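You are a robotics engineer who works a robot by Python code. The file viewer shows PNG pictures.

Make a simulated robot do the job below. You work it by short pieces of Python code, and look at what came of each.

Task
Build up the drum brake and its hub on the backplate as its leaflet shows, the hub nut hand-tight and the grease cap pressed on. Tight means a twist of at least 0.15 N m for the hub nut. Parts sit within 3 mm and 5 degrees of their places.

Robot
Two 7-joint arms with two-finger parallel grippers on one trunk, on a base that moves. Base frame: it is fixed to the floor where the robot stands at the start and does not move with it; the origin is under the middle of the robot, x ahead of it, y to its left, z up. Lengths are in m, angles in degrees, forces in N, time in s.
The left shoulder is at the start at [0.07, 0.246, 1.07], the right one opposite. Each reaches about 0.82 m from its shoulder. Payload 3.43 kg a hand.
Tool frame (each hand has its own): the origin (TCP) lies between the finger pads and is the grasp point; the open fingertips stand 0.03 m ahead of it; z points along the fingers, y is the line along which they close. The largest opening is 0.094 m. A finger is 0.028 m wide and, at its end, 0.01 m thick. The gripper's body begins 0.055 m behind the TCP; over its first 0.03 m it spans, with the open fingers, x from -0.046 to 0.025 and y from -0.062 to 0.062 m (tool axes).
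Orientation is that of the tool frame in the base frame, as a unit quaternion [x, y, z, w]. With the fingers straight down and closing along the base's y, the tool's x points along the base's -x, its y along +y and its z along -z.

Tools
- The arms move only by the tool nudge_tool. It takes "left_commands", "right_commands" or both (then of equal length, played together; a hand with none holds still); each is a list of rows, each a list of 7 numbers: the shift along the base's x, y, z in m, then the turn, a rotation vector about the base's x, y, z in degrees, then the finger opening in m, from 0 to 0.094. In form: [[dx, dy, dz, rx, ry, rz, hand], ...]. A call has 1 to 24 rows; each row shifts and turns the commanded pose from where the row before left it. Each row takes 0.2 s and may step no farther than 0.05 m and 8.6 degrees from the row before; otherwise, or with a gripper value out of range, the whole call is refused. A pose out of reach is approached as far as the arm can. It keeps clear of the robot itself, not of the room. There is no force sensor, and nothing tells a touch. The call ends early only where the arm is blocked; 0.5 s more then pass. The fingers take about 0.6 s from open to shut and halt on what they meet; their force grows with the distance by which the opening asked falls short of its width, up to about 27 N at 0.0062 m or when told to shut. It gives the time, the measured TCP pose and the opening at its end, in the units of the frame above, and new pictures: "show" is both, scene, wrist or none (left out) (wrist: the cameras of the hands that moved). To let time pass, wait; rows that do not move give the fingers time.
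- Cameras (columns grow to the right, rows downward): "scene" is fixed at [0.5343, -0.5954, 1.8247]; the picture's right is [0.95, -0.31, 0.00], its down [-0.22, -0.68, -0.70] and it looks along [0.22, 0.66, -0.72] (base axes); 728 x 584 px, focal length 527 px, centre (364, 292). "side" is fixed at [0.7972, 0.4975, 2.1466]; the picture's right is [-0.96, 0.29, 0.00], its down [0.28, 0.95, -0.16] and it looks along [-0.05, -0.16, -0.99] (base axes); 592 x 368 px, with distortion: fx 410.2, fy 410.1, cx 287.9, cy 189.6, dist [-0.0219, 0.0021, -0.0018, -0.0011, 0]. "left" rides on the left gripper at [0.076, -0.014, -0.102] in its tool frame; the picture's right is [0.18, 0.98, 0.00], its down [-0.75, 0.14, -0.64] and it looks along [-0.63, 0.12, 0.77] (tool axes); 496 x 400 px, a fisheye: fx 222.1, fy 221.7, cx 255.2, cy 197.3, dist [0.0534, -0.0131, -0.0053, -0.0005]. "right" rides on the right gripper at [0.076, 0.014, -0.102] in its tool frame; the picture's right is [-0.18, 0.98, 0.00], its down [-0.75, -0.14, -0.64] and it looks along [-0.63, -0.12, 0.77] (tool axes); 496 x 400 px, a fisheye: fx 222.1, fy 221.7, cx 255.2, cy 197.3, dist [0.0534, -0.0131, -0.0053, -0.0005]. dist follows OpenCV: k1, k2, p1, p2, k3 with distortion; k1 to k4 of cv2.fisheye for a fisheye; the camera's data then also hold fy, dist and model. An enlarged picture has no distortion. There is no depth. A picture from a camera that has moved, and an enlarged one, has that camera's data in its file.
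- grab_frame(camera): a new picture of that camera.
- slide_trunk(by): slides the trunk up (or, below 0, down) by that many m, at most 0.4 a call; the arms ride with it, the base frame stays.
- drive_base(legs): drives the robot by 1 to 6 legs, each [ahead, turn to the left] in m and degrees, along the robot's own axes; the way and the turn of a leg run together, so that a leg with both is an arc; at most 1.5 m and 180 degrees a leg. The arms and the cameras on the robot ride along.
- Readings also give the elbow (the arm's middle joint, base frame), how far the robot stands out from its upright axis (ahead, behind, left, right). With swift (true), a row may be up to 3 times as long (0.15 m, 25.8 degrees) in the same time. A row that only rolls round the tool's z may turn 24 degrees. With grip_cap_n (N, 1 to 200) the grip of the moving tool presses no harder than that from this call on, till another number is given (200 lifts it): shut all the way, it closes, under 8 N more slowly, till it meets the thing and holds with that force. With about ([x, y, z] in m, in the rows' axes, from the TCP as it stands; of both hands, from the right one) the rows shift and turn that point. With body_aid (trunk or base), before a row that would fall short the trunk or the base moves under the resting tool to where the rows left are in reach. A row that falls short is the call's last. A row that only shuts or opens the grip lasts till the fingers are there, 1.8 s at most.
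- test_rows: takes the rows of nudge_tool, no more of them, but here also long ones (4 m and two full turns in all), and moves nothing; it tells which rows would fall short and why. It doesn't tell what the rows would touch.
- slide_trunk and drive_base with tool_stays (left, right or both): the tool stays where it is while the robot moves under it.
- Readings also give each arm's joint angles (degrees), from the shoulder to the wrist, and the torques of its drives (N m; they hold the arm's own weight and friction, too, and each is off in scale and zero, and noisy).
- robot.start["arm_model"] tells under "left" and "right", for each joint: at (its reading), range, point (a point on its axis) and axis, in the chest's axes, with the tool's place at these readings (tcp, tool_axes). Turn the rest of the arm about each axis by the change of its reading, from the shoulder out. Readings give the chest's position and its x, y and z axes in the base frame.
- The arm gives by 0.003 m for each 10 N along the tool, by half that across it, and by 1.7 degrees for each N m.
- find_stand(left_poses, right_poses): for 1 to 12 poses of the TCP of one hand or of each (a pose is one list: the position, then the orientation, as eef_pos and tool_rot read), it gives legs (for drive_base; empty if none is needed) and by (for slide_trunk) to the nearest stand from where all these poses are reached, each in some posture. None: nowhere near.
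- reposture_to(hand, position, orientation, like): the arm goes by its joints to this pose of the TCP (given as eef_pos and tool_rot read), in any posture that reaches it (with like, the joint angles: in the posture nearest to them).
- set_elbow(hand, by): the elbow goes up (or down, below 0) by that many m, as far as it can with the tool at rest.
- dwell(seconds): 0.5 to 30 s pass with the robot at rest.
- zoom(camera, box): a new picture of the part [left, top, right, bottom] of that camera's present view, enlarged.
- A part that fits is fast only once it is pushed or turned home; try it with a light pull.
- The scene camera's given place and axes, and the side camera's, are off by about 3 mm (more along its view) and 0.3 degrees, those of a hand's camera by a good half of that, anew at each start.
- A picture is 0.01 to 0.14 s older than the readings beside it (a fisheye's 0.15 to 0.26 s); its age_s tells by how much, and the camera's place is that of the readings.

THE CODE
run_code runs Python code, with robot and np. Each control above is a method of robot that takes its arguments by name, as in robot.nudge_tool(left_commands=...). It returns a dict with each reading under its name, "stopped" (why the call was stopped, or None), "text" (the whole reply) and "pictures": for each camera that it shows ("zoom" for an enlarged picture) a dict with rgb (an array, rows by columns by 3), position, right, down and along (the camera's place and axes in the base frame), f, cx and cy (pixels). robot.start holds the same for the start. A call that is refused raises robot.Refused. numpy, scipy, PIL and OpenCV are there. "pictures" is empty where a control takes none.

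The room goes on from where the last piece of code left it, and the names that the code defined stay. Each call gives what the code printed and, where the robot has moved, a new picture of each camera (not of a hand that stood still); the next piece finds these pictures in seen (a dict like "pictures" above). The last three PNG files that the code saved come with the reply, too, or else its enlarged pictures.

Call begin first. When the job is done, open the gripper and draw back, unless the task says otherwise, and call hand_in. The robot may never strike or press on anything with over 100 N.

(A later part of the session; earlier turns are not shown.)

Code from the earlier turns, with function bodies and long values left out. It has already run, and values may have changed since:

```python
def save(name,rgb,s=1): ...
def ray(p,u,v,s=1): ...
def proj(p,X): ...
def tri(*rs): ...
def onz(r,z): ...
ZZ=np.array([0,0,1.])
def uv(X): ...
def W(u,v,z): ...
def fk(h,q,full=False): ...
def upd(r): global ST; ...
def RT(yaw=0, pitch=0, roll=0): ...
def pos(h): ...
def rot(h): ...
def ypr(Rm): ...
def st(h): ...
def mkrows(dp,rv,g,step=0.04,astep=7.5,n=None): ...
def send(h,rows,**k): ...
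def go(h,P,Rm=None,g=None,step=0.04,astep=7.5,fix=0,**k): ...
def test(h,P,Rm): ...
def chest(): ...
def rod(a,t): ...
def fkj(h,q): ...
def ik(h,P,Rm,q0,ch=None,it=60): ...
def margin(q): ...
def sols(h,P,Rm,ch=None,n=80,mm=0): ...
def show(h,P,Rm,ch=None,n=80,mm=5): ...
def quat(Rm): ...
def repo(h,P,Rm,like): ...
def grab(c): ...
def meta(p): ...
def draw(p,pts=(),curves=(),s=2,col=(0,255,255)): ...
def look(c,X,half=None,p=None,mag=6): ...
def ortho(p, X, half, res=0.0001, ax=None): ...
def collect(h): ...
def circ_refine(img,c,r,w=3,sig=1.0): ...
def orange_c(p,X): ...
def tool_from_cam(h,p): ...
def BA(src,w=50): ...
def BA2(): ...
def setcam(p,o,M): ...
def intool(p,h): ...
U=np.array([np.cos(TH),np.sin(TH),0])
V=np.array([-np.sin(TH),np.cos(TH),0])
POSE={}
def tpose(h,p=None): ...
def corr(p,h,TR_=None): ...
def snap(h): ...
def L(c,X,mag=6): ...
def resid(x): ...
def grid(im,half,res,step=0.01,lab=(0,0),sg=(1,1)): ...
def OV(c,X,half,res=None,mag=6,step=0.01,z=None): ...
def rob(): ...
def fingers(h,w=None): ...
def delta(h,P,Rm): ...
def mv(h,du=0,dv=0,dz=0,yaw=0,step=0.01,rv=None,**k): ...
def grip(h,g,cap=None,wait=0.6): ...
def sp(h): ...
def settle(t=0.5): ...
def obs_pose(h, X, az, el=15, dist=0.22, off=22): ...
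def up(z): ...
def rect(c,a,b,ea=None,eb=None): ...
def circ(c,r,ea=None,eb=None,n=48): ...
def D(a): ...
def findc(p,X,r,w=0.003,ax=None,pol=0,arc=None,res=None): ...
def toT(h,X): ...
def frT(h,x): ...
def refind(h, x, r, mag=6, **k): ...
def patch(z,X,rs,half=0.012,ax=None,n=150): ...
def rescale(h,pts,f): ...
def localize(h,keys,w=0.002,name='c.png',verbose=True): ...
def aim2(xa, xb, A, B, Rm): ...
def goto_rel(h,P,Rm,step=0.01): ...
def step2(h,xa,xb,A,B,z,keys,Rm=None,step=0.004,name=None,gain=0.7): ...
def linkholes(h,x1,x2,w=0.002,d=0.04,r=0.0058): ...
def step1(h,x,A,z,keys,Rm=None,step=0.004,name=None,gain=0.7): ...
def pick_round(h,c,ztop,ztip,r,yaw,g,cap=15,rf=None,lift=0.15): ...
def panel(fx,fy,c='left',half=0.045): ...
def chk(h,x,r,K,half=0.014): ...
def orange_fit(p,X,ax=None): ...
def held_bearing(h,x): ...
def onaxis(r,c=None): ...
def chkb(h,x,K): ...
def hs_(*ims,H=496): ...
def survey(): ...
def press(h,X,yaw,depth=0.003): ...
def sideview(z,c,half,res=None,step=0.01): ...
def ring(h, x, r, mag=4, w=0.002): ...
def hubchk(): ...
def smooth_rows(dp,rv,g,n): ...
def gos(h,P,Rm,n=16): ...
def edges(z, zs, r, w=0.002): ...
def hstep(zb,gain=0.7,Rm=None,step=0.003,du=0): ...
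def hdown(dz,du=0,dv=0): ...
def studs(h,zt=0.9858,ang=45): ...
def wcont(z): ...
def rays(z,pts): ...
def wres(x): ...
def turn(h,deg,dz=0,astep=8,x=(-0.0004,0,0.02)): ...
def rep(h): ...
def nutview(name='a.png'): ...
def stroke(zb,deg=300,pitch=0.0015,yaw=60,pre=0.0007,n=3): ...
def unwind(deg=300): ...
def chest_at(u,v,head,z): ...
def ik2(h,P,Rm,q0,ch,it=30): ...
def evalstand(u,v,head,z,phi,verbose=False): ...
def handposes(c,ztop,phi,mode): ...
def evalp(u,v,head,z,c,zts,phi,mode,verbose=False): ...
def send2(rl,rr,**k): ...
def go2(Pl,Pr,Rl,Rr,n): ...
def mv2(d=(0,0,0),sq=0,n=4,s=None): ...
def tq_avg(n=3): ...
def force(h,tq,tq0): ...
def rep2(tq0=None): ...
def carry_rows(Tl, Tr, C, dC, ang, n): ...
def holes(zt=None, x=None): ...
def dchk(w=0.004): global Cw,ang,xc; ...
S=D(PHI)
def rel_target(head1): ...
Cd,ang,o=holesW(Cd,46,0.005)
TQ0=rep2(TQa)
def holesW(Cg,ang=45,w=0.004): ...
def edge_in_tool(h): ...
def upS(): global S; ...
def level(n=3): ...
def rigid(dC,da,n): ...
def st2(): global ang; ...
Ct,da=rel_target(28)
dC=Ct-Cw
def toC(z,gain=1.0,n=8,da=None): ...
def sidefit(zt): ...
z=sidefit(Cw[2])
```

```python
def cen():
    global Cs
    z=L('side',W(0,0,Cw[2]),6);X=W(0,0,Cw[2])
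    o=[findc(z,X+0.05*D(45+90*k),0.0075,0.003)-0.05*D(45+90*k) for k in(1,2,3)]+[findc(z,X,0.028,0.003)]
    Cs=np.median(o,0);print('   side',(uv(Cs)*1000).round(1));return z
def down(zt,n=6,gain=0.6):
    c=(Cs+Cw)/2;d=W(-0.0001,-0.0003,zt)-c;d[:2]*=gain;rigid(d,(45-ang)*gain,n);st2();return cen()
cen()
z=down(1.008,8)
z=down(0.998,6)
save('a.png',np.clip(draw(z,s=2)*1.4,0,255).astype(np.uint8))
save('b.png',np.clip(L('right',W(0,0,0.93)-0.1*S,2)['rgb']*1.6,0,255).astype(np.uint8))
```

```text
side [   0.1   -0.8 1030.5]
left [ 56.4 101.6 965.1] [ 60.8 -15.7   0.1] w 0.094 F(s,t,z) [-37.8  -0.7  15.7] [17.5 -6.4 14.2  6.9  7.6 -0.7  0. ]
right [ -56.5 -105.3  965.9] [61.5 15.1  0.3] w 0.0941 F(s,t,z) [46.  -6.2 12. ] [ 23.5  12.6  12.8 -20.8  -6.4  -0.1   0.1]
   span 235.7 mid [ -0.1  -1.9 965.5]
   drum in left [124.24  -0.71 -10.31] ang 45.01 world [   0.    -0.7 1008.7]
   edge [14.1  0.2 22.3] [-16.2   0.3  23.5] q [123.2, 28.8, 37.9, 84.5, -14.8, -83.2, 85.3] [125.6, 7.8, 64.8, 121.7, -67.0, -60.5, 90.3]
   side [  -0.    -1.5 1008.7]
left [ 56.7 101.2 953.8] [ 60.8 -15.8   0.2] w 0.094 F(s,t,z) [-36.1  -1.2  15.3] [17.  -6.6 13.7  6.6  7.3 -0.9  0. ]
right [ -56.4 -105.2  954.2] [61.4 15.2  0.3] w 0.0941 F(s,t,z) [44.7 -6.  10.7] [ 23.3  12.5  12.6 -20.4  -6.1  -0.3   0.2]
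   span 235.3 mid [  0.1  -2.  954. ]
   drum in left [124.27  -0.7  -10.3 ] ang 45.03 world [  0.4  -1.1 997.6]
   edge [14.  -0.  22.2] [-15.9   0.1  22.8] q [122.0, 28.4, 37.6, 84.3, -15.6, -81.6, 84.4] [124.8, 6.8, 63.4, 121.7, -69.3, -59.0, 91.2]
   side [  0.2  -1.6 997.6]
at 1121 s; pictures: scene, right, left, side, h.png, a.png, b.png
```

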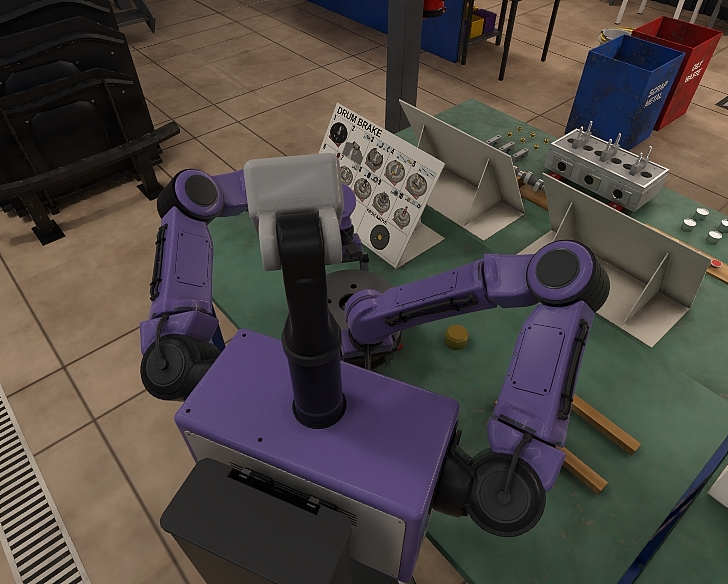

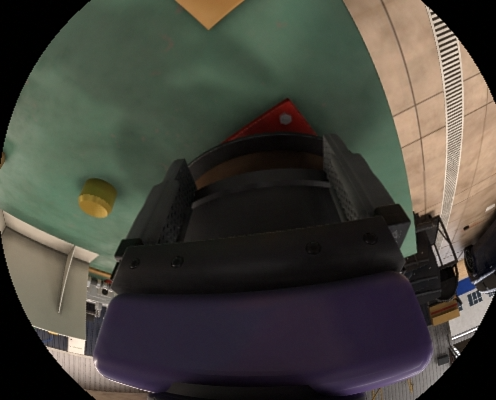

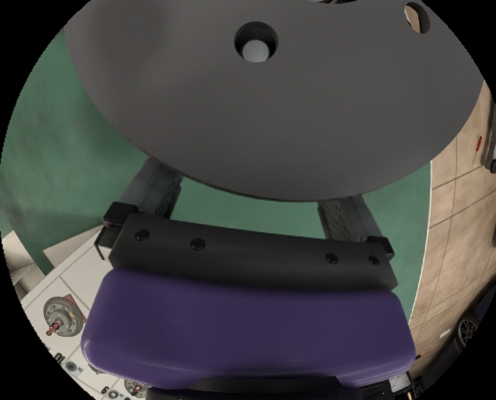

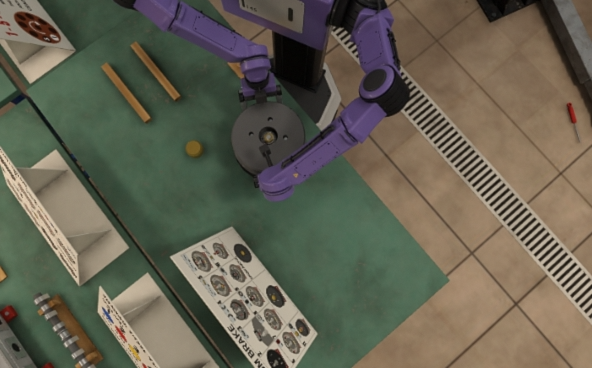

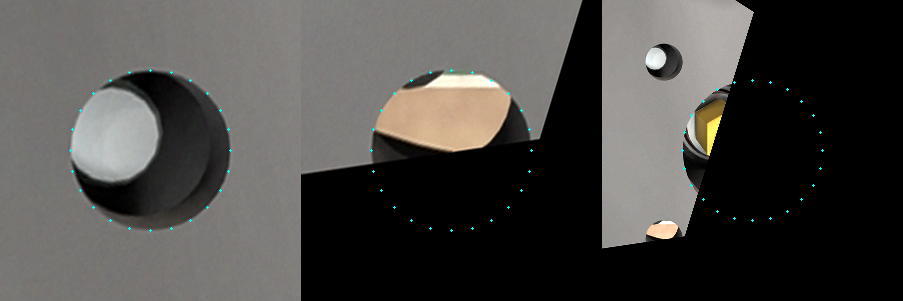

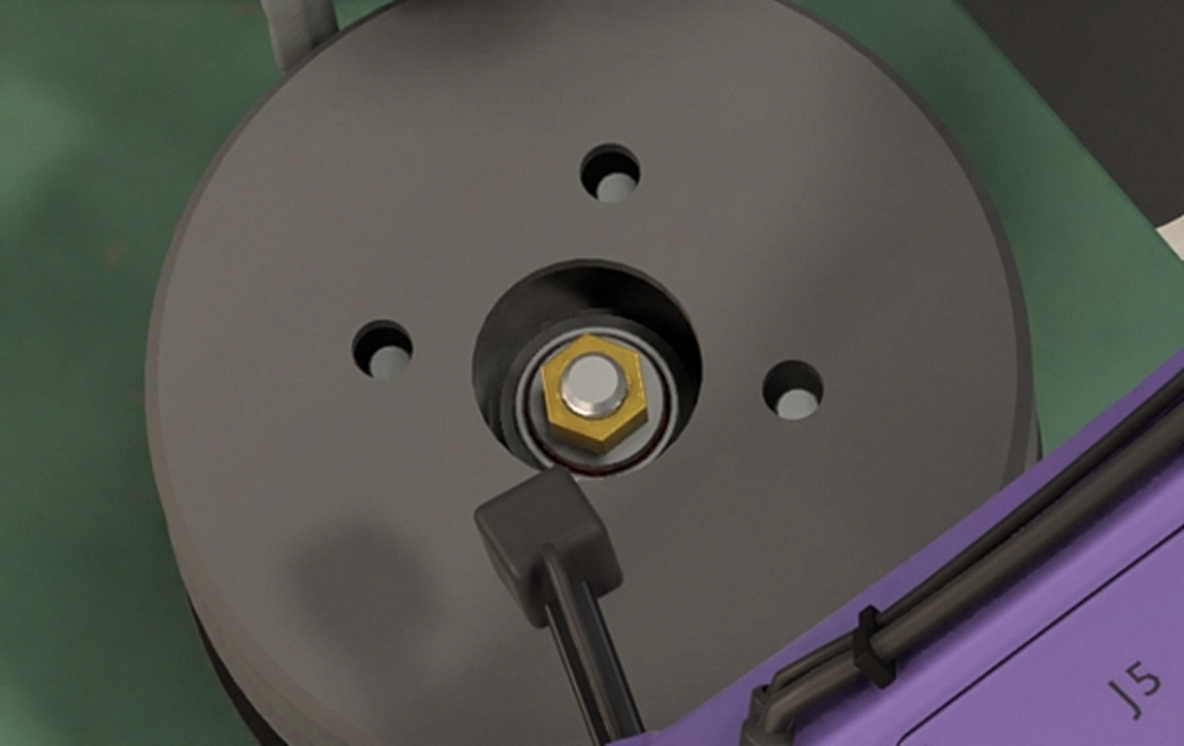

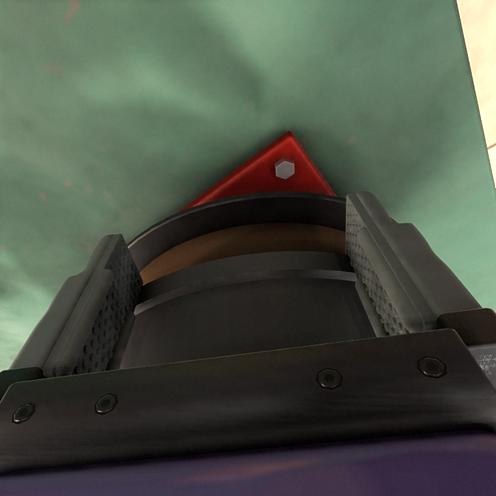

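```python
z=down(0.995,4,gain=1.0)
z=down(0.987,6,gain=0.7)
if abs(Cw[2]-0.987)<0.002: z=down(0.978,6,gain=0.7)
save('a.png',np.clip(draw(z,s=2)*1.4,0,255).astype(np.uint8))
save('b.png',np.clip(L('right',W(0,0,0.91)-0.1*S,2)['rgb']*1.6,0,255).astype(np.uint8))
```

```text
left [ 56.4 102.9 951.2] [ 60.8 -15.8   0.1] w 0.094 F(s,t,z) [-36.1  -1.   15.6] [17.2 -6.7 13.6  6.7  7.3 -1.  -0. ]
right [ -57.2 -104.1  952.1] [61.4 15.2  0.4] w 0.0941 F(s,t,z) [44.8 -6.5 10.8] [ 24.   12.5  12.4 -20.5  -6.2  -0.2   0.2]
   span 236.2 mid [ -0.4  -0.6 951.6]
   drum in left [124.15  -0.69 -10.52] ang 45.0 world [  0.2   0.8 995.1]
   edge [13.9 -0.  22. ] [-16.8  -0.1  23.5] q [121.7, 28.5, 37.4, 84.2, -15.8, -81.3, 84.2] [124.6, 6.3, 63.2, 121.4, -69.6, -58.8, 91.4]
   side [ -0.1   0.  995.1]
left [ 56.2 101.7 945.4] [ 60.6 -15.8   0.2] w 0.094 F(s,t,z) [-35.9  -1.7  15.2] [16.8 -6.6 13.7  6.7  7.4 -0.9  0.1]
right [ -57.2 -104.1  944.2] [61.3 15.2  0.4] w 0.0941 F(s,t,z) [44.1 -5.6 10.8] [ 24.1  12.3  13.  -20.2  -6.2  -0.4   0.2]
   span 235.0 mid [ -0.5  -1.2 944.8]
   drum in left [124.54  -0.65  -9.78] ang 44.81 world [ -0.7  -0.7 988.7]
   edge [14.3  0.1 22.8] [-15.5   0.2  21.6] q [121.1, 28.3, 37.2, 84.2, -16.3, -80.4, 83.6] [123.3, 5.8, 62.7, 121.2, -71.5, -58.6, 92.6]
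   side [ -0.7  -0.4 988.7]
left [ 56.7 103.2 931.7] [ 60.8 -15.8   0.2] w 0.094 F(s,t,z) [-35.2  -0.3  15.6] [16.8 -6.3 13.2  6.7  7.  -1.1 -0. ]
right [ -56.8 -103.5  932.9] [61.5 15.3  0.3] w 0.0941 F(s,t,z) [42.8 -6.6 10. ] [ 24.3  12.4  12.6 -19.8  -5.9  -0.5   0.3]
   span 235.8 mid [ -0.1  -0.2 932.3]
   drum in left [125.66   0.66  -8.63] ang 43.81 world [ -1.7   0.  974.3]
   edge [15.4  1.3 23.8] [-14.1   1.3  24.5] q [119.6, 27.9, 36.8, 83.5, -16.9, -78.8, 82.7] [122.5, 5.0, 61.4, 120.9, -73.8, -57.4, 93.2]
   side [ -0.7  -0.5 974.3]
at 1128 s; pictures: scene, right, left, side, h.png, a.png, b.png
```

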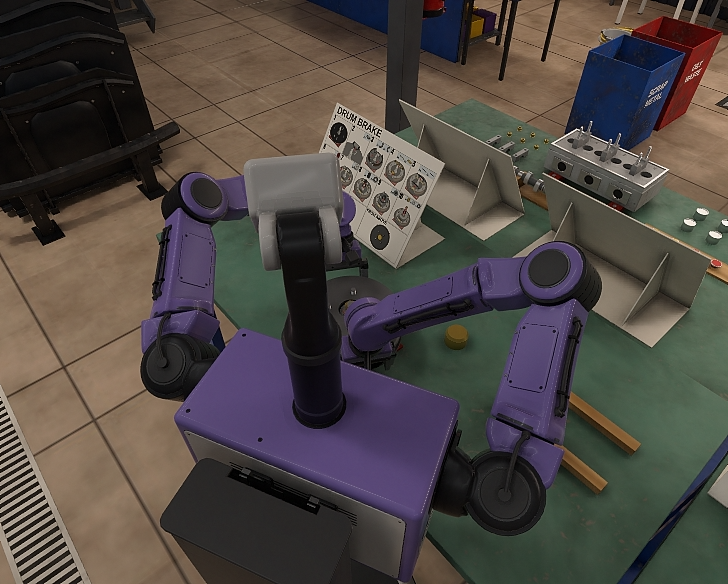

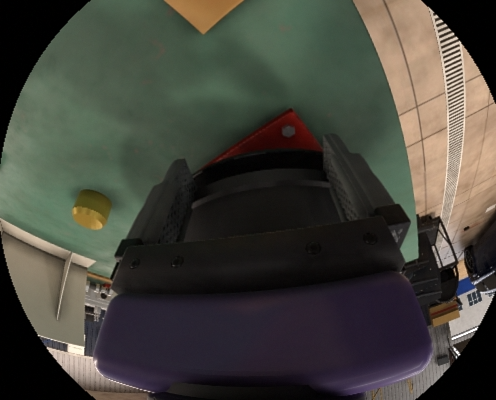

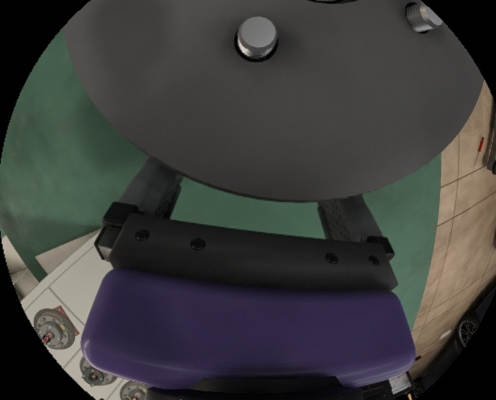

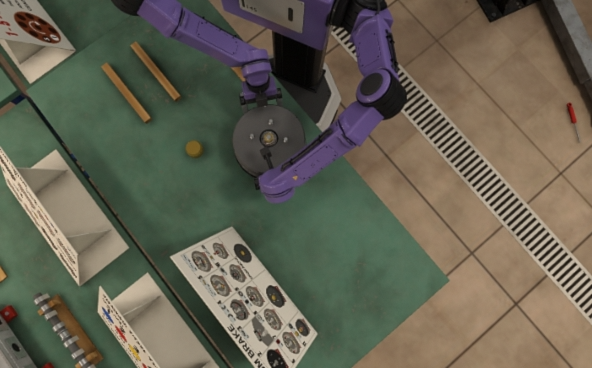

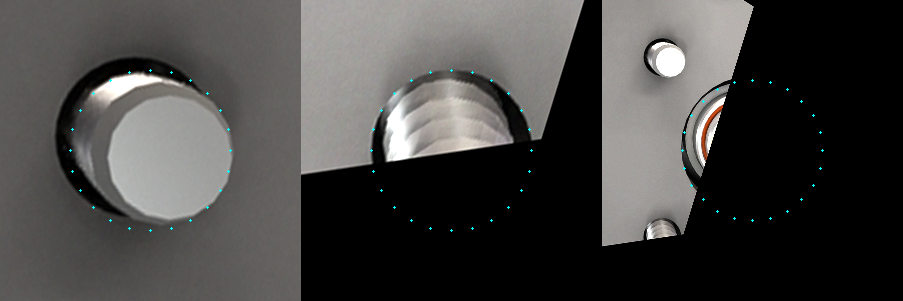

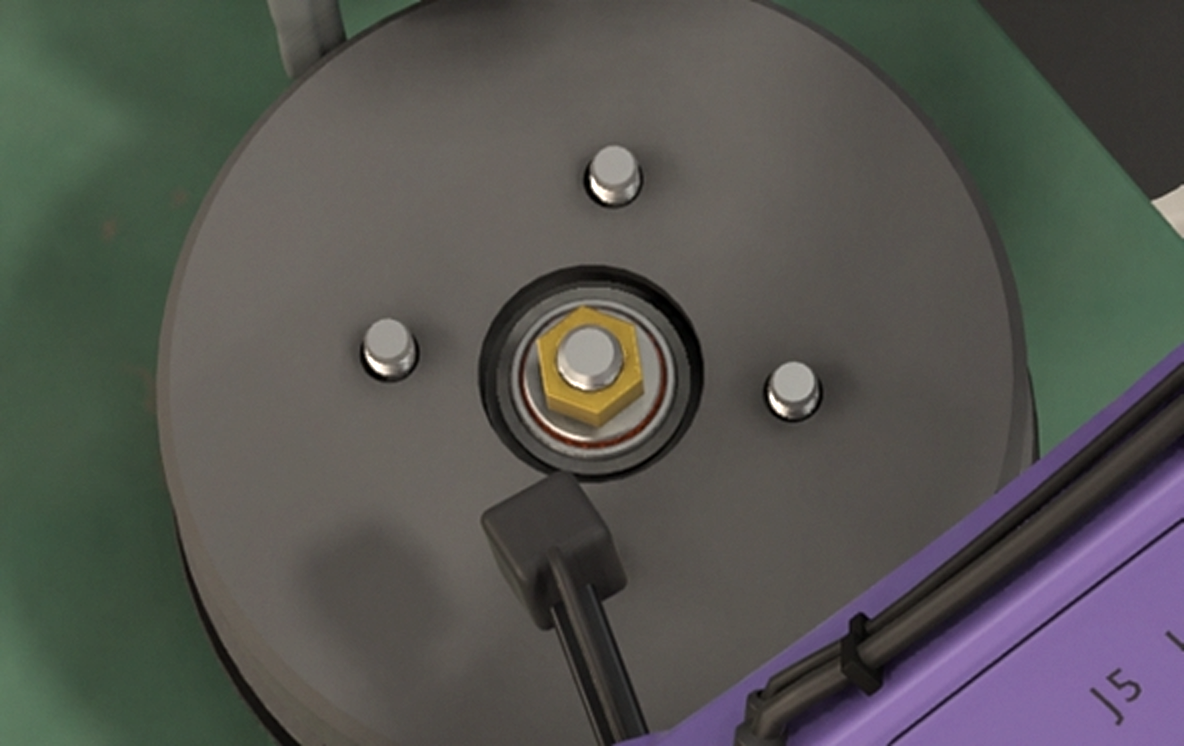

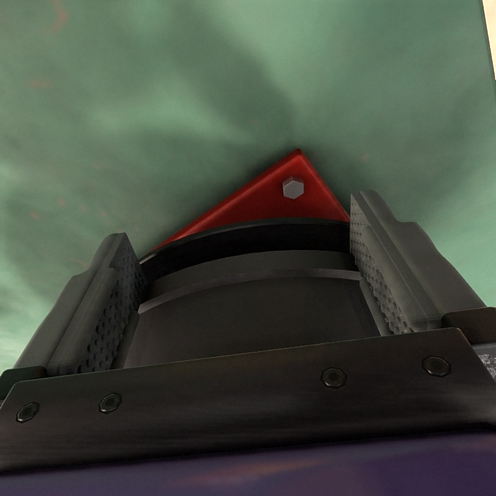

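```python
def st3():
    global Cw,Cs
    rep2(TQ0);upS();Cw=(POSE['left'][0]+POSE['right'][0])/2+0.0435*ZZ
    z=L('side',W(0,0,Cw[2]),6);X=W(0,0,Cw[2])
    c=findc(z,X,0.028,0.002,arc=None);e=findc(z,X,0.104,0.002,res=0.0003)
    print('   top z',round(Cw[2]*1000,1),'side centre',(uv(c)*1000).round(1)[:2],'rim',(uv(e)*1000).round(1)[:2]);Cs=c;return z
z=st3()
rigid(np.r_[(W(-0.0001,-0.0003,0)-Cs)[:2]*0.7,-0.003],0,4);z=st3()
rigid(np.r_[(W(-0.0001,-0.0003,0)-Cs)[:2]*0.7,0.9703-Cw[2]],0,4);z=st3()
save('a.png',np.clip(draw(z,s=2)*1.4,0,255).astype(np.uint8))
save('b.png',np.clip(L('right',W(0,0,0.905)-0.1*S,2)['rgb']*1.6,0,255).astype(np.uint8))
```

```text
left [ 56.7 103.2 931.7] [ 60.8 -15.8   0.2] w 0.094 F(s,t,z) [-34.8  -0.4  15.6] [16.8 -6.3 13.1  6.6  7.  -1.1 -0. ]
right [ -56.8 -103.5  932.9] [61.5 15.3  0.3] w 0.0941 F(s,t,z) [43.2 -5.5  9.4] [ 23.8  12.1  12.8 -19.8  -5.9  -0.5   0.3]
   span 235.8 mid [ -0.1  -0.1 932.3]
   top z 975.8 side centre [0.4 0.1] rim [0.2 0.1]
left [ 56.9 102.5 929.7] [ 60.7 -15.8   0.2] w 0.094 F(s,t,z) [-35.8  -0.7  16. ] [17.  -6.3 13.5  6.8  7.1 -1.   0.1]
right [ -57.2 -103.1  931.5] [61.3 15.3  0.4] w 0.0941 F(s,t,z) [43.5 -5.2  9.7] [ 24.   12.2  12.9 -19.9  -5.9  -0.5   0.2]
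   span 235.2 mid [ -0.1  -0.3 930.6]
   top z 974.1 side centre [-0.1  0. ] rim [-0.2 -0. ]
left [ 56.4 101.7 927.6] [ 60.6 -15.7  -0.1] w 0.094 F(s,t,z) [-37.2  -0.6  12. ] [14.8 -6.8 12.5  8.1  7.1 -1.1  0.1]
right [ -57.2 -103.6  926.3] [61.4 15.4  0.1] w 0.0941 F(s,t,z) [41.9 -5.   9.2] [ 23.8  12.   12.9 -19.2  -5.7  -0.4   0.3]
   span 234.7 mid [ -0.4  -0.9 927. ]
   top z 970.5 side centre [-0.7 -0.2] rim [-0.7 -0.1]
at 1132 s; pictures: scene, right, left, side, a.png, b.png
```

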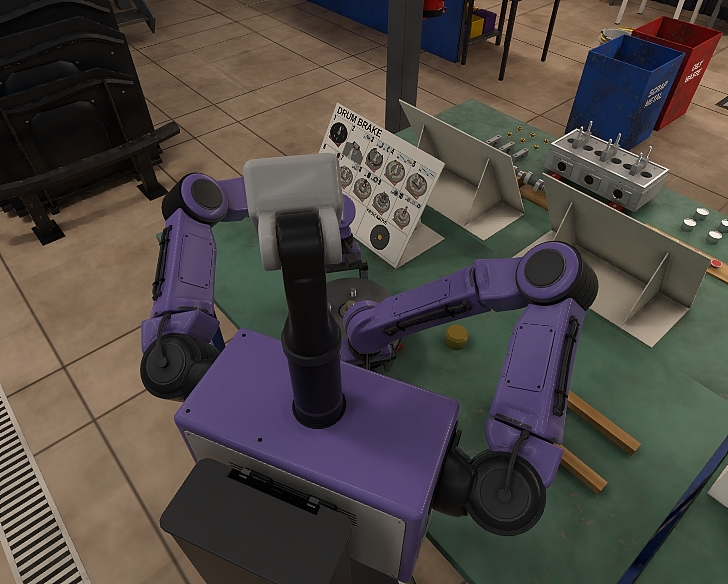

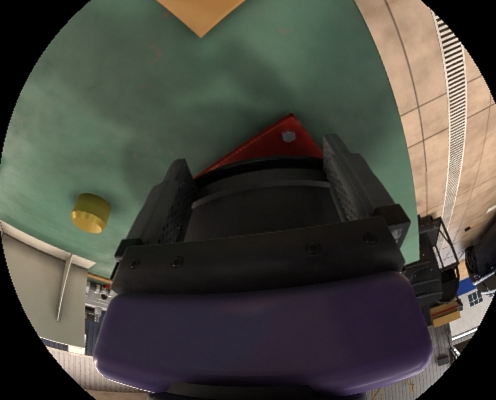

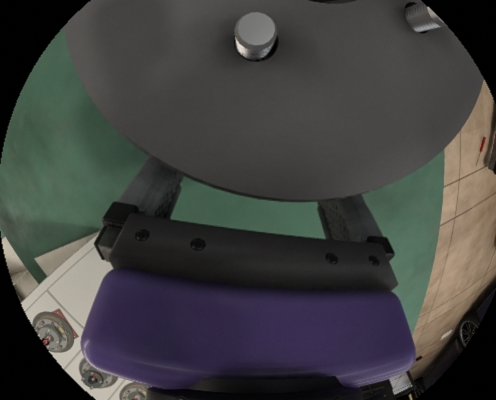

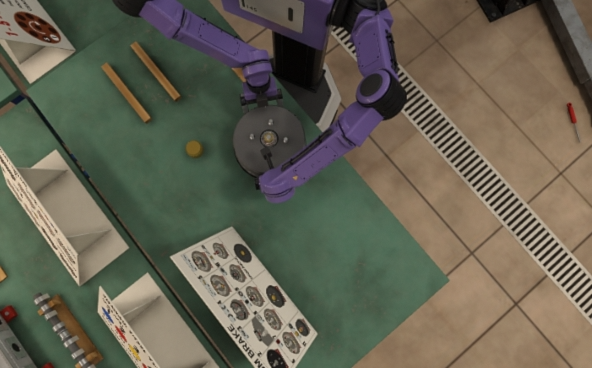

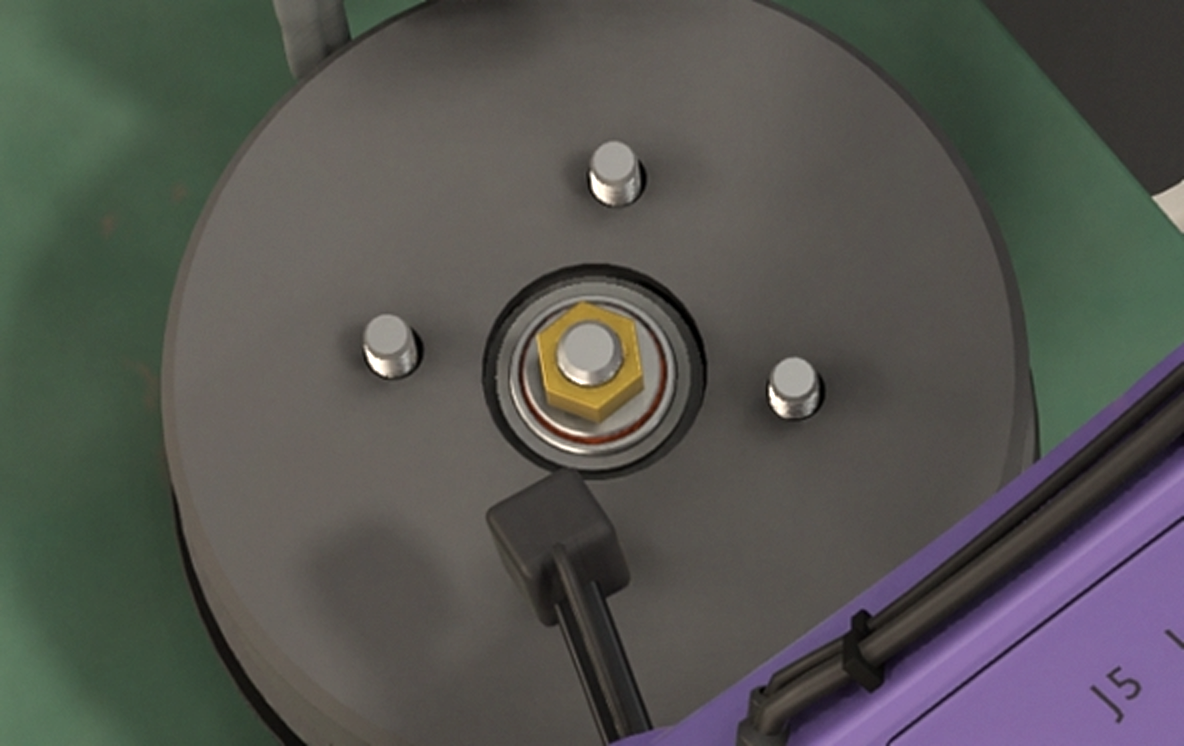

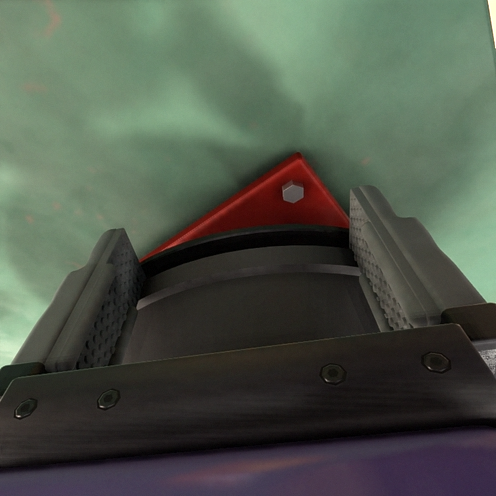

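```python
rigid(0.0009*U,0,3);z=st3()
for sq in(-0.003,-0.002,-0.0015,-0.0015):
    mv2(sq=sq,n=5);z=st3()
save('a.png',np.clip(draw(z,s=2)*1.4,0,255).astype(np.uint8))
save('b.png',np.clip(L('right',W(0,0,0.905)-0.1*S,2)['rgb']*1.6,0,255).astype(np.uint8))
```

```text
left [ 56.3 101.4 927.3] [ 60.9 -15.9  -0.1] w 0.094 F(s,t,z) [-34.2  -1.1  13.7] [16.1 -6.3 12.8  6.7  6.7 -1.   0. ]
right [ -56.5 -103.4  927.2] [61.6 15.3  0.1] w 0.0941 F(s,t,z) [41.1 -6.8  9.9] [ 24.   12.6  12.6 -19.2  -5.7  -0.5   0.4]
   span 233.8 mid [ -0.1  -1.  927.2]
   top z 970.7 side centre [-0.1 -0.5] rim [-0.1 -0.4]
left [ 57.6 102.2 927.3] [ 60.8 -16.2   0.1] w 0.094 F(s,t,z) [-28.4  -0.7   9.9] [15.7 -5.2 10.9  4.9  5.5 -1.   0. ]
right [ -55.9 -104.7  927.5] [61.6 15.8  0.1] w 0.094 F(s,t,z) [32.7 -6.7 10. ] [ 22.6  11.   11.8 -15.6  -4.5  -0.6   0.3]
   span 236.0 mid [  0.8  -1.3 927.4]
   top z 970.9 side centre [ 0.6 -0.3] rim [ 0.5 -0.1]
left [ 57.7 102.6 927. ] [ 60.9 -16.6   0.2] w 0.0939 F(s,t,z) [-21.7  -2.   10.4] [17.6 -4.4 10.6  2.2  4.3 -0.7 -0.1]
right [ -56.2 -104.5  927.2] [61.1 16.1  0. ] w 0.094 F(s,t,z) [27.  -7.4 10.7] [ 21.6  10.7  11.7 -13.3  -4.   -0.5   0.2]
   span 236.4 mid [  0.8  -1.  927.1]
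   top z 970.6 side centre [ 1.5 -0.8] rim [ 1.1 -0.5]
left [ 57.4 103.7 927.4] [ 61.1 -16.7   0.2] w 0.0939 F(s,t,z) [-19.3  -2.8   9.9] [18.  -4.2 10.4  1.3  3.9 -0.6 -0.2]
right [ -56.7 -104.9  928.6] [61.2 16.2  0. ] w 0.094 F(s,t,z) [26.1 -8.1  7.9] [ 20.1  10.2  10.5 -12.4  -3.6  -0.6   0.1]
   span 237.8 mid [  0.3  -0.6 928. ]
   top z 971.5 side centre [ 2.1 -0.2] rim [1.9 0.3]
left [ 56.2 103.1 927.3] [ 61.2 -16.8   0.1] w 0.0939 F(s,t,z) [-16.1  -1.7  10.3] [18.6 -3.3  9.7  0.1  3.3 -0.8 -0.3]
right [ -56.8 -105.5  929.6] [61.3 16.4  0. ] w 0.094 F(s,t,z) [24.1 -8.7  5.6] [ 19.3   9.6   9.4 -11.4  -3.2  -0.8   0.2]
   span 237.2 mid [ -0.3  -1.2 928.4]
   top z 971.9 side centre [2.1 0.3] rim [1.7 0.5]
at 1143 s; pictures: scene, right, side, a.png, b.png
```

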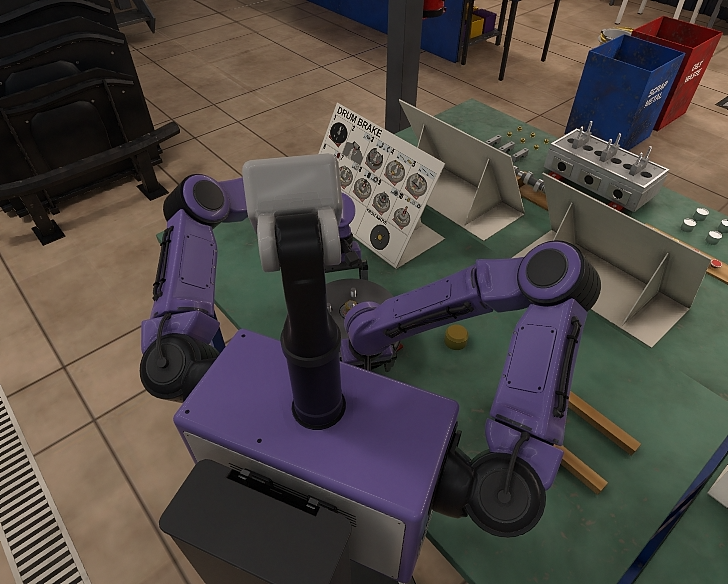

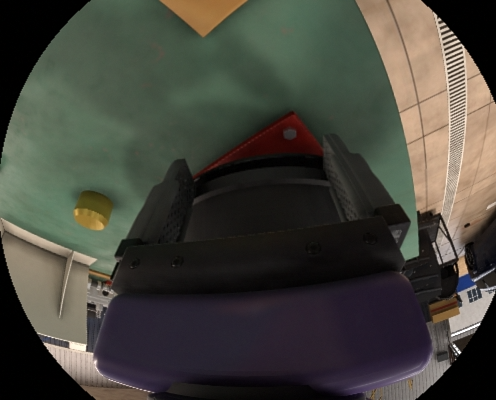

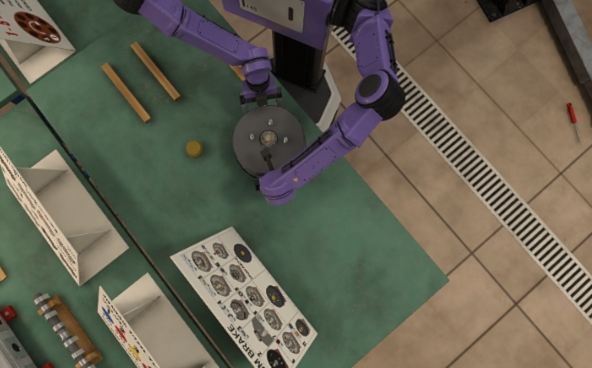

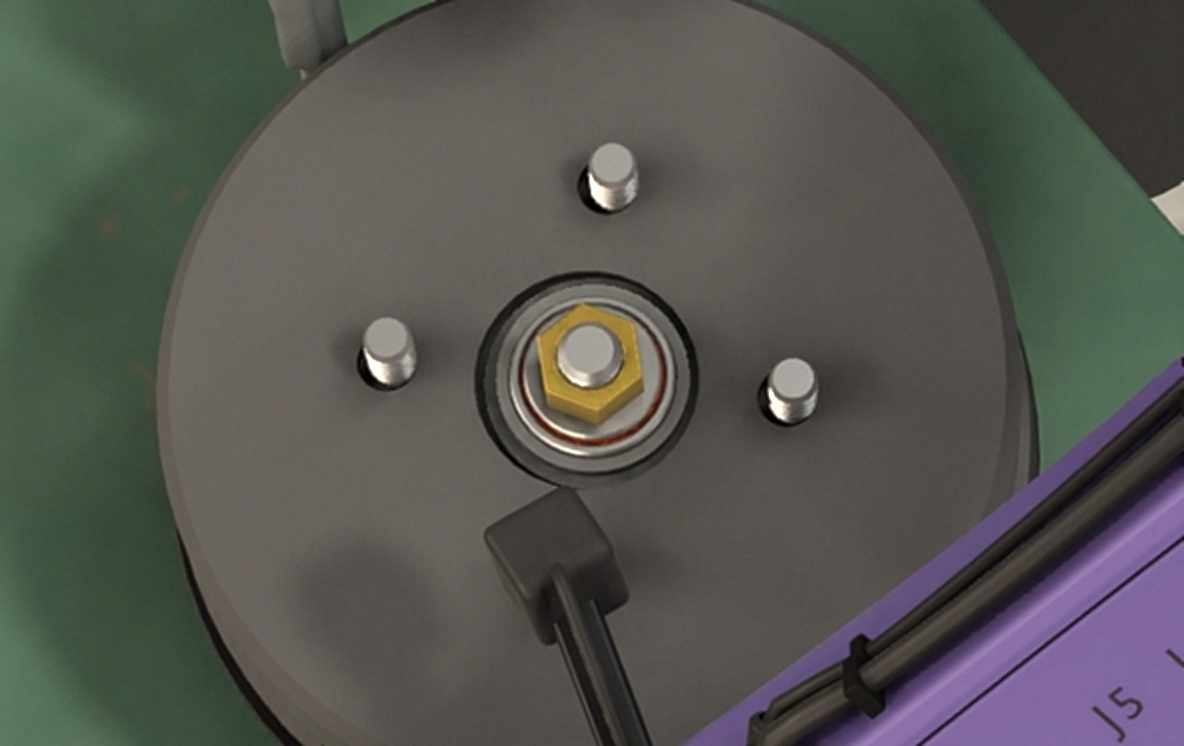

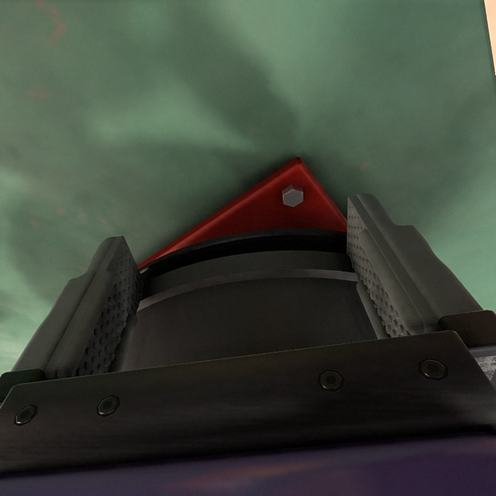

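```python
mv2(sq=0.001,n=3)
for i in range(2):
    mv2(-0.0012*U+0.0003*V,n=4);z=st3()
save('a.png',np.clip(draw(z,s=2)*1.4,0,255).astype(np.uint8))
save('b.png',np.clip(L('right',W(0,0,0.905)-0.1*S,2)['rgb']*1.6,0,255).astype(np.uint8))
save('c.png',L('left',W(0,0,0.968)+0.035*S,2)['rgb'])
```

```text
left [ 56.1 103.  927.3] [ 61.1 -16.7   0.1] w 0.0939 F(s,t,z) [-18.6  -1.3   7.7] [16.9 -3.8  9.3  1.5  3.6 -0.8 -0.2]
right [ -57.1 -105.6  929.9] [61.3 16.5 -0.1] w 0.094 F(s,t,z) [24.5 -5.2  5.1] [ 19.    8.7  10.4 -11.3  -3.1  -0.2   0.3]
   span 237.4 mid [ -0.5  -1.3 928.6]
   top z 972.1 side centre [2.  0.4] rim [1.6 0.7]
left [ 56.2 103.4 927.3] [ 61.  -16.6   0. ] w 0.0939 F(s,t,z) [-20.5  -0.5   8.6] [16.5 -4.   9.3  2.2  3.9 -1.1 -0.2]
right [ -57.9 -105.1  928.7] [61.2 16.3 -0.2] w 0.094 F(s,t,z) [25.4 -5.6  7.2] [ 19.5   9.5  11.1 -11.9  -3.4  -0.1   0.2]
   span 237.7 mid [ -0.9  -0.8 928. ]
   top z 971.5 side centre [1.2 0.4] rim [ 0.8 -0.9]
at 1148 s; pictures: scene, side, a.png, b.png, c.png
```

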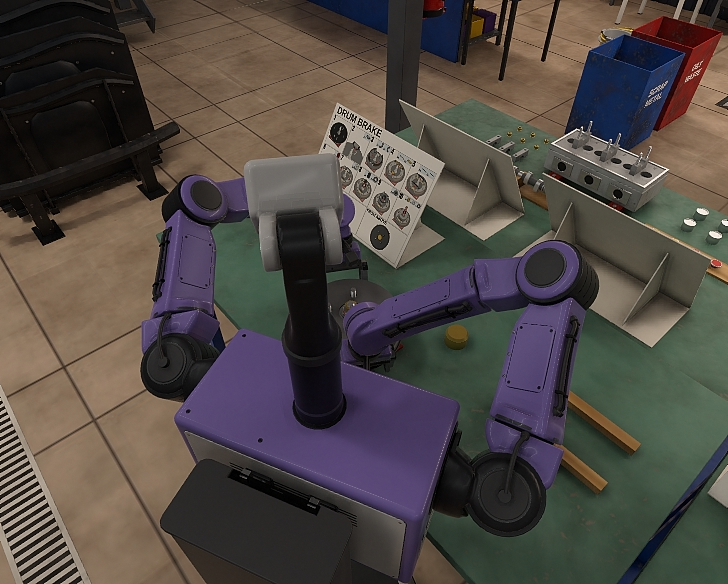

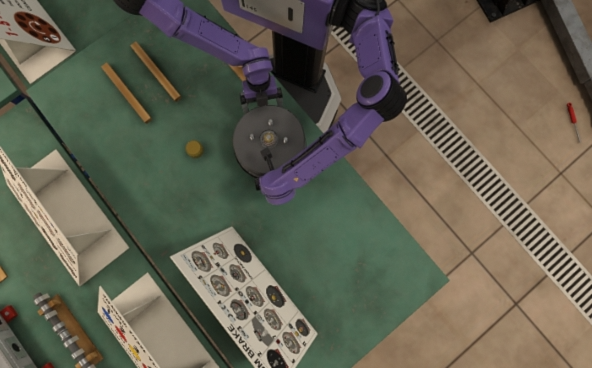

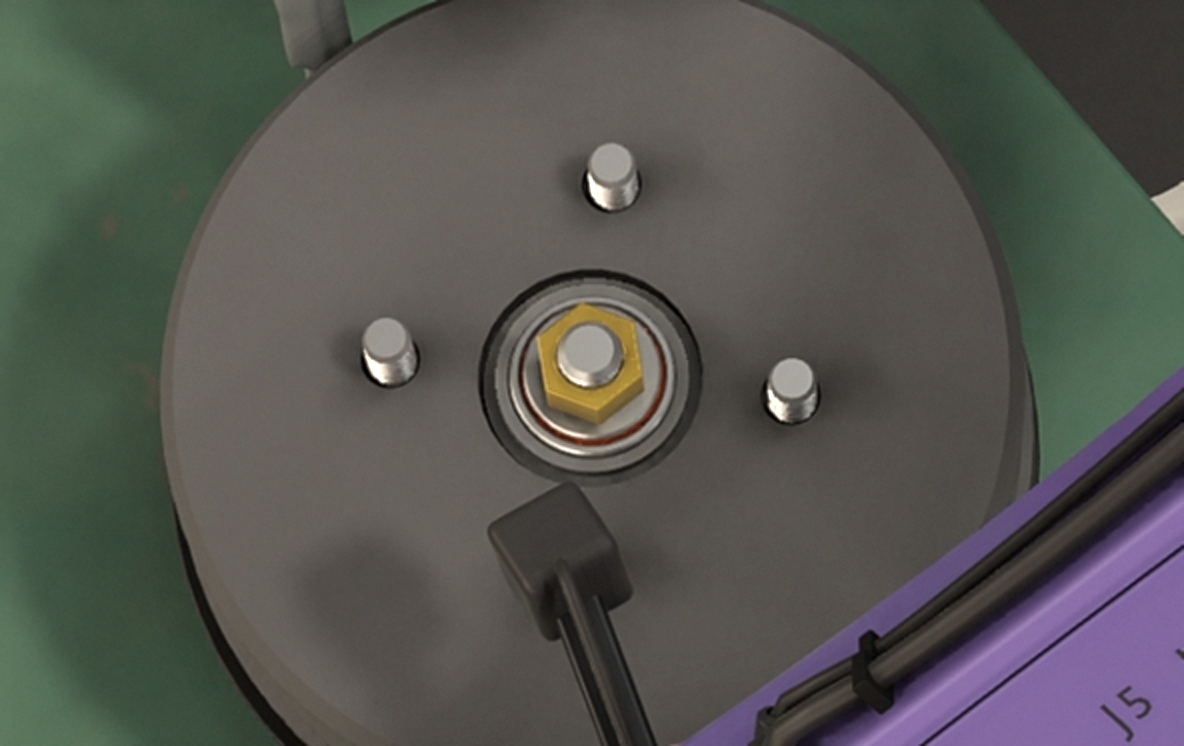

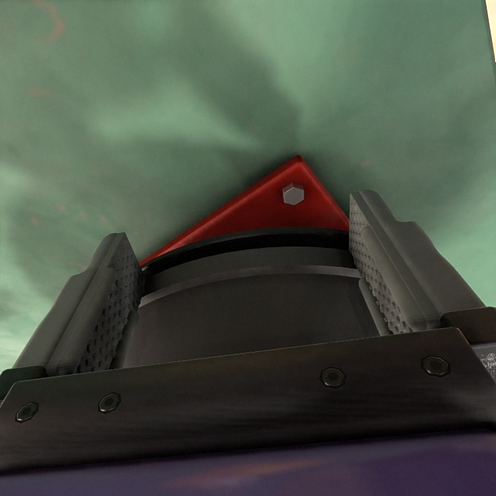

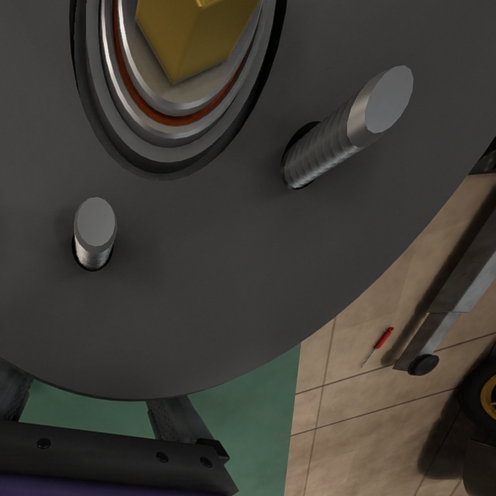

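```python
for sq in(-0.002,-0.002,-0.002):
    mv2(sq=sq,n=5);z=st3()
save('a.png',np.clip(draw(z,s=2)*1.4,0,255).astype(np.uint8))
save('b.png',np.clip(L('right',W(0,0,0.905)-0.1*S,2)['rgb']*1.6,0,255).astype(np.uint8))
save('c.png',L('left',W(0,0,0.968)+0.035*S,2)['rgb'])
```

```text
left [ 56.5 104.1 928.2] [ 61.  -16.8  -0.3] w 0.0939 F(s,t,z) [-17.5  -1.3   8.8] [17.6 -3.9  9.   0.9  3.2 -1.  -0.1]
right [ -59.5 -106.1  933.2] [61.  17.   0.3] w 0.094 F(s,t,z) [21.9 -6.2 -3.3] [15.8  7.2  7.8 -8.8 -2.5 -0.4  0.1]
   span 240.1 mid [ -1.5  -1.  930.7]
   top z 974.2 side centre [0.7 1.1] rim [1.3 1.7]
left [ 56.4 104.1 927.9] [ 61.1 -17.1   0. ] w 0.0939 F(s,t,z) [-11.2  -1.    6.7] [18.  -2.3  7.9 -1.2  2.1 -0.8 -0.2]
right [ -58.8 -106.3  934.7] [61.1 17.6  0.3] w 0.094 F(s,t,z) [16.4 -7.9 -4. ] [14.9  6.4  6.4 -6.5 -1.6 -0.4  0.1]
   span 239.8 mid [ -1.2  -1.1 931.3]
   top z 974.8 side centre [0.6 1.4] rim [1.3 2.1]
left [ 57.1 104.5 931.2] [ 60.9 -17.3  -0.1] w 0.0939 F(s,t,z) [-8.6 -2.5  0.8] [15.8 -2.   6.7 -1.5  1.6 -0.4 -0.2]
right [ -59.5 -107.1  936.2] [61.  17.9  0.3] w 0.094 F(s,t,z) [13.1 -7.9 -6.3] [13.3  5.6  5.7 -4.7 -1.  -0.3  0.1]
   span 241.6 mid [ -1.2  -1.3 933.7]
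   top z 977.2 side centre [1.  2.1] rim [2.1 1.2]
at 1155 s; pictures: scene, right, left, side, a.png, b.png, c.png
```

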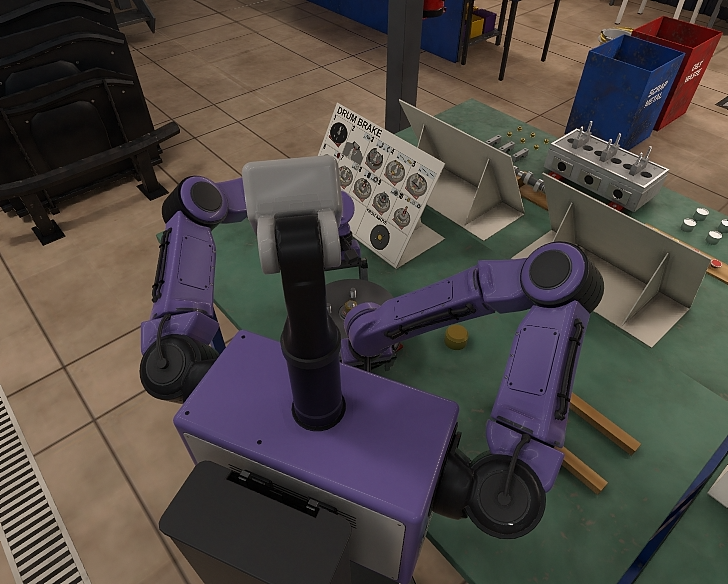

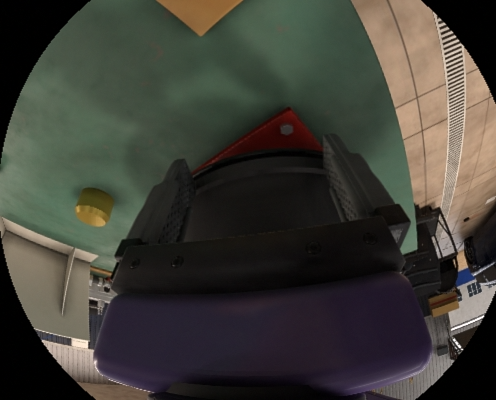

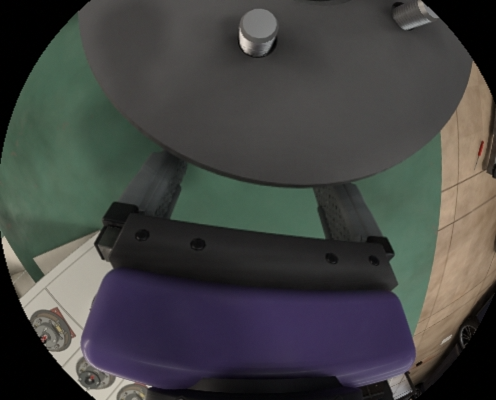

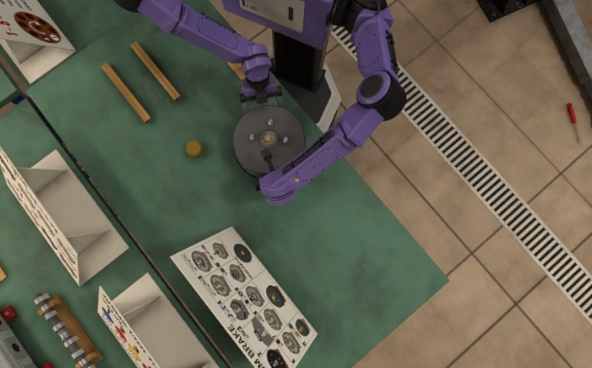

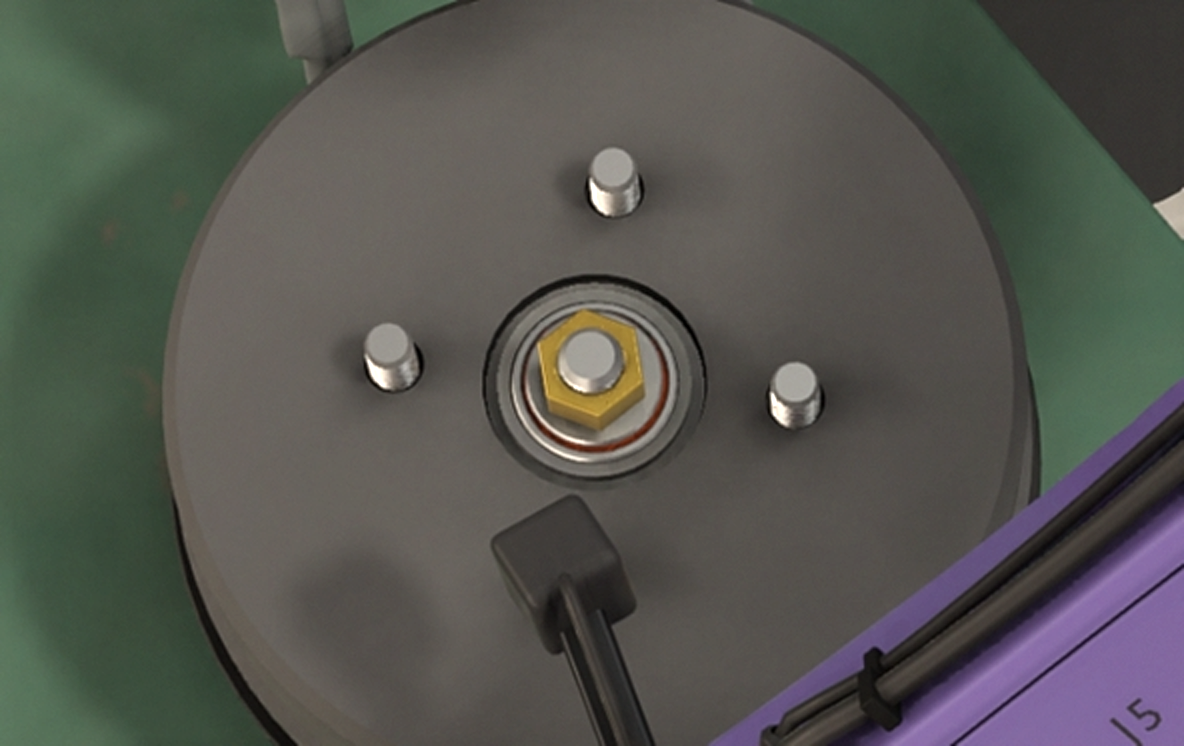

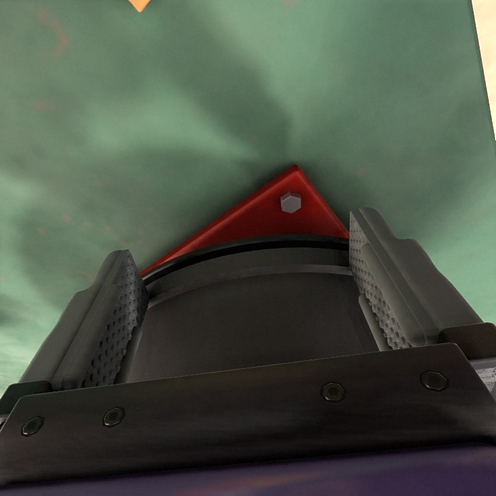

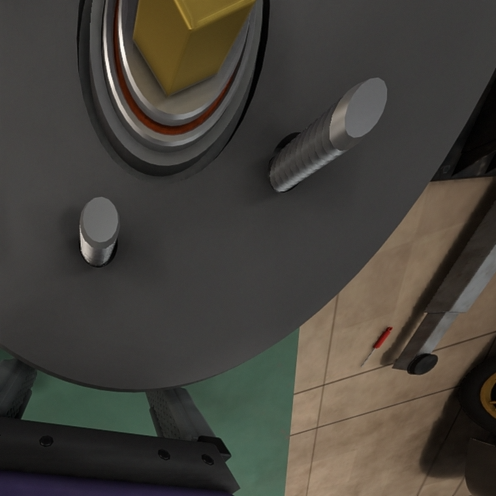

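```python
mv2(sq=-0.006,n=5);mv2(sq=-0.012,n=4);mv2(0.13*ZZ,n=8);rep2()
Po,Ro=obs_pose('left',W(0,0,0.965),-88,8,0.33,15);print(uv(Po))
go('right',W(0.02,-0.2,1.10),RT(45,0),step=0.03)
go('left',W(0.0,0.2,1.10),RT(0,0),step=0.03)
test('left',Po,Ro)
go('left',Po+0.05*ZZ,Ro,step=0.03);go('left',Po,Ro,step=0.02);settle();sp('left')
z=L('left',W(0,0,0.975),5);save('a.png',np.clip(sideview(z,W(0,0,0.975),0.045)*1.3,0,255).astype(np.uint8))
z=L('left',W(0,0,0.94),2);save('b.png',np.clip(draw(z,curves=[circ(W(0,0,0.9655),0.104,n=100),circ(W(0,0,0.9045),0.111,n=100)],s=2)[::-1,::-1]*1.4,0,255).astype(np.uint8))
```

```text
left [  63.8  118.1 1061.4] [ 60.6 -17.9  -0.1] w 0.0939 F(s,t,z) None [16.2 -1.6  5.4 -5.   0.3  0.  -0. ]
right [ -67.8 -123.4 1066.8] [60.6 18.3  0.1] w 0.094 F(s,t,z) None [10.6  3.8  5.8 -4.4 -0.6  0.1 -0.1]
   span 275.0 mid [  -2.    -2.7 1064.1]
[0.0077 0.1962 1.0195]
every row is in reach
left uvz [   7.6  194.9 1019.4] ypr [-87.55  57.25  -0.24] w 0.0939 q [  96   53   70   63   16 -120  -67] tq [15.97, -0.6, 6.79, -1.36, 0.87, 0.34, 0.0]
at 1171 s; pictures: scene, right, left, side, a.png, b.png
```

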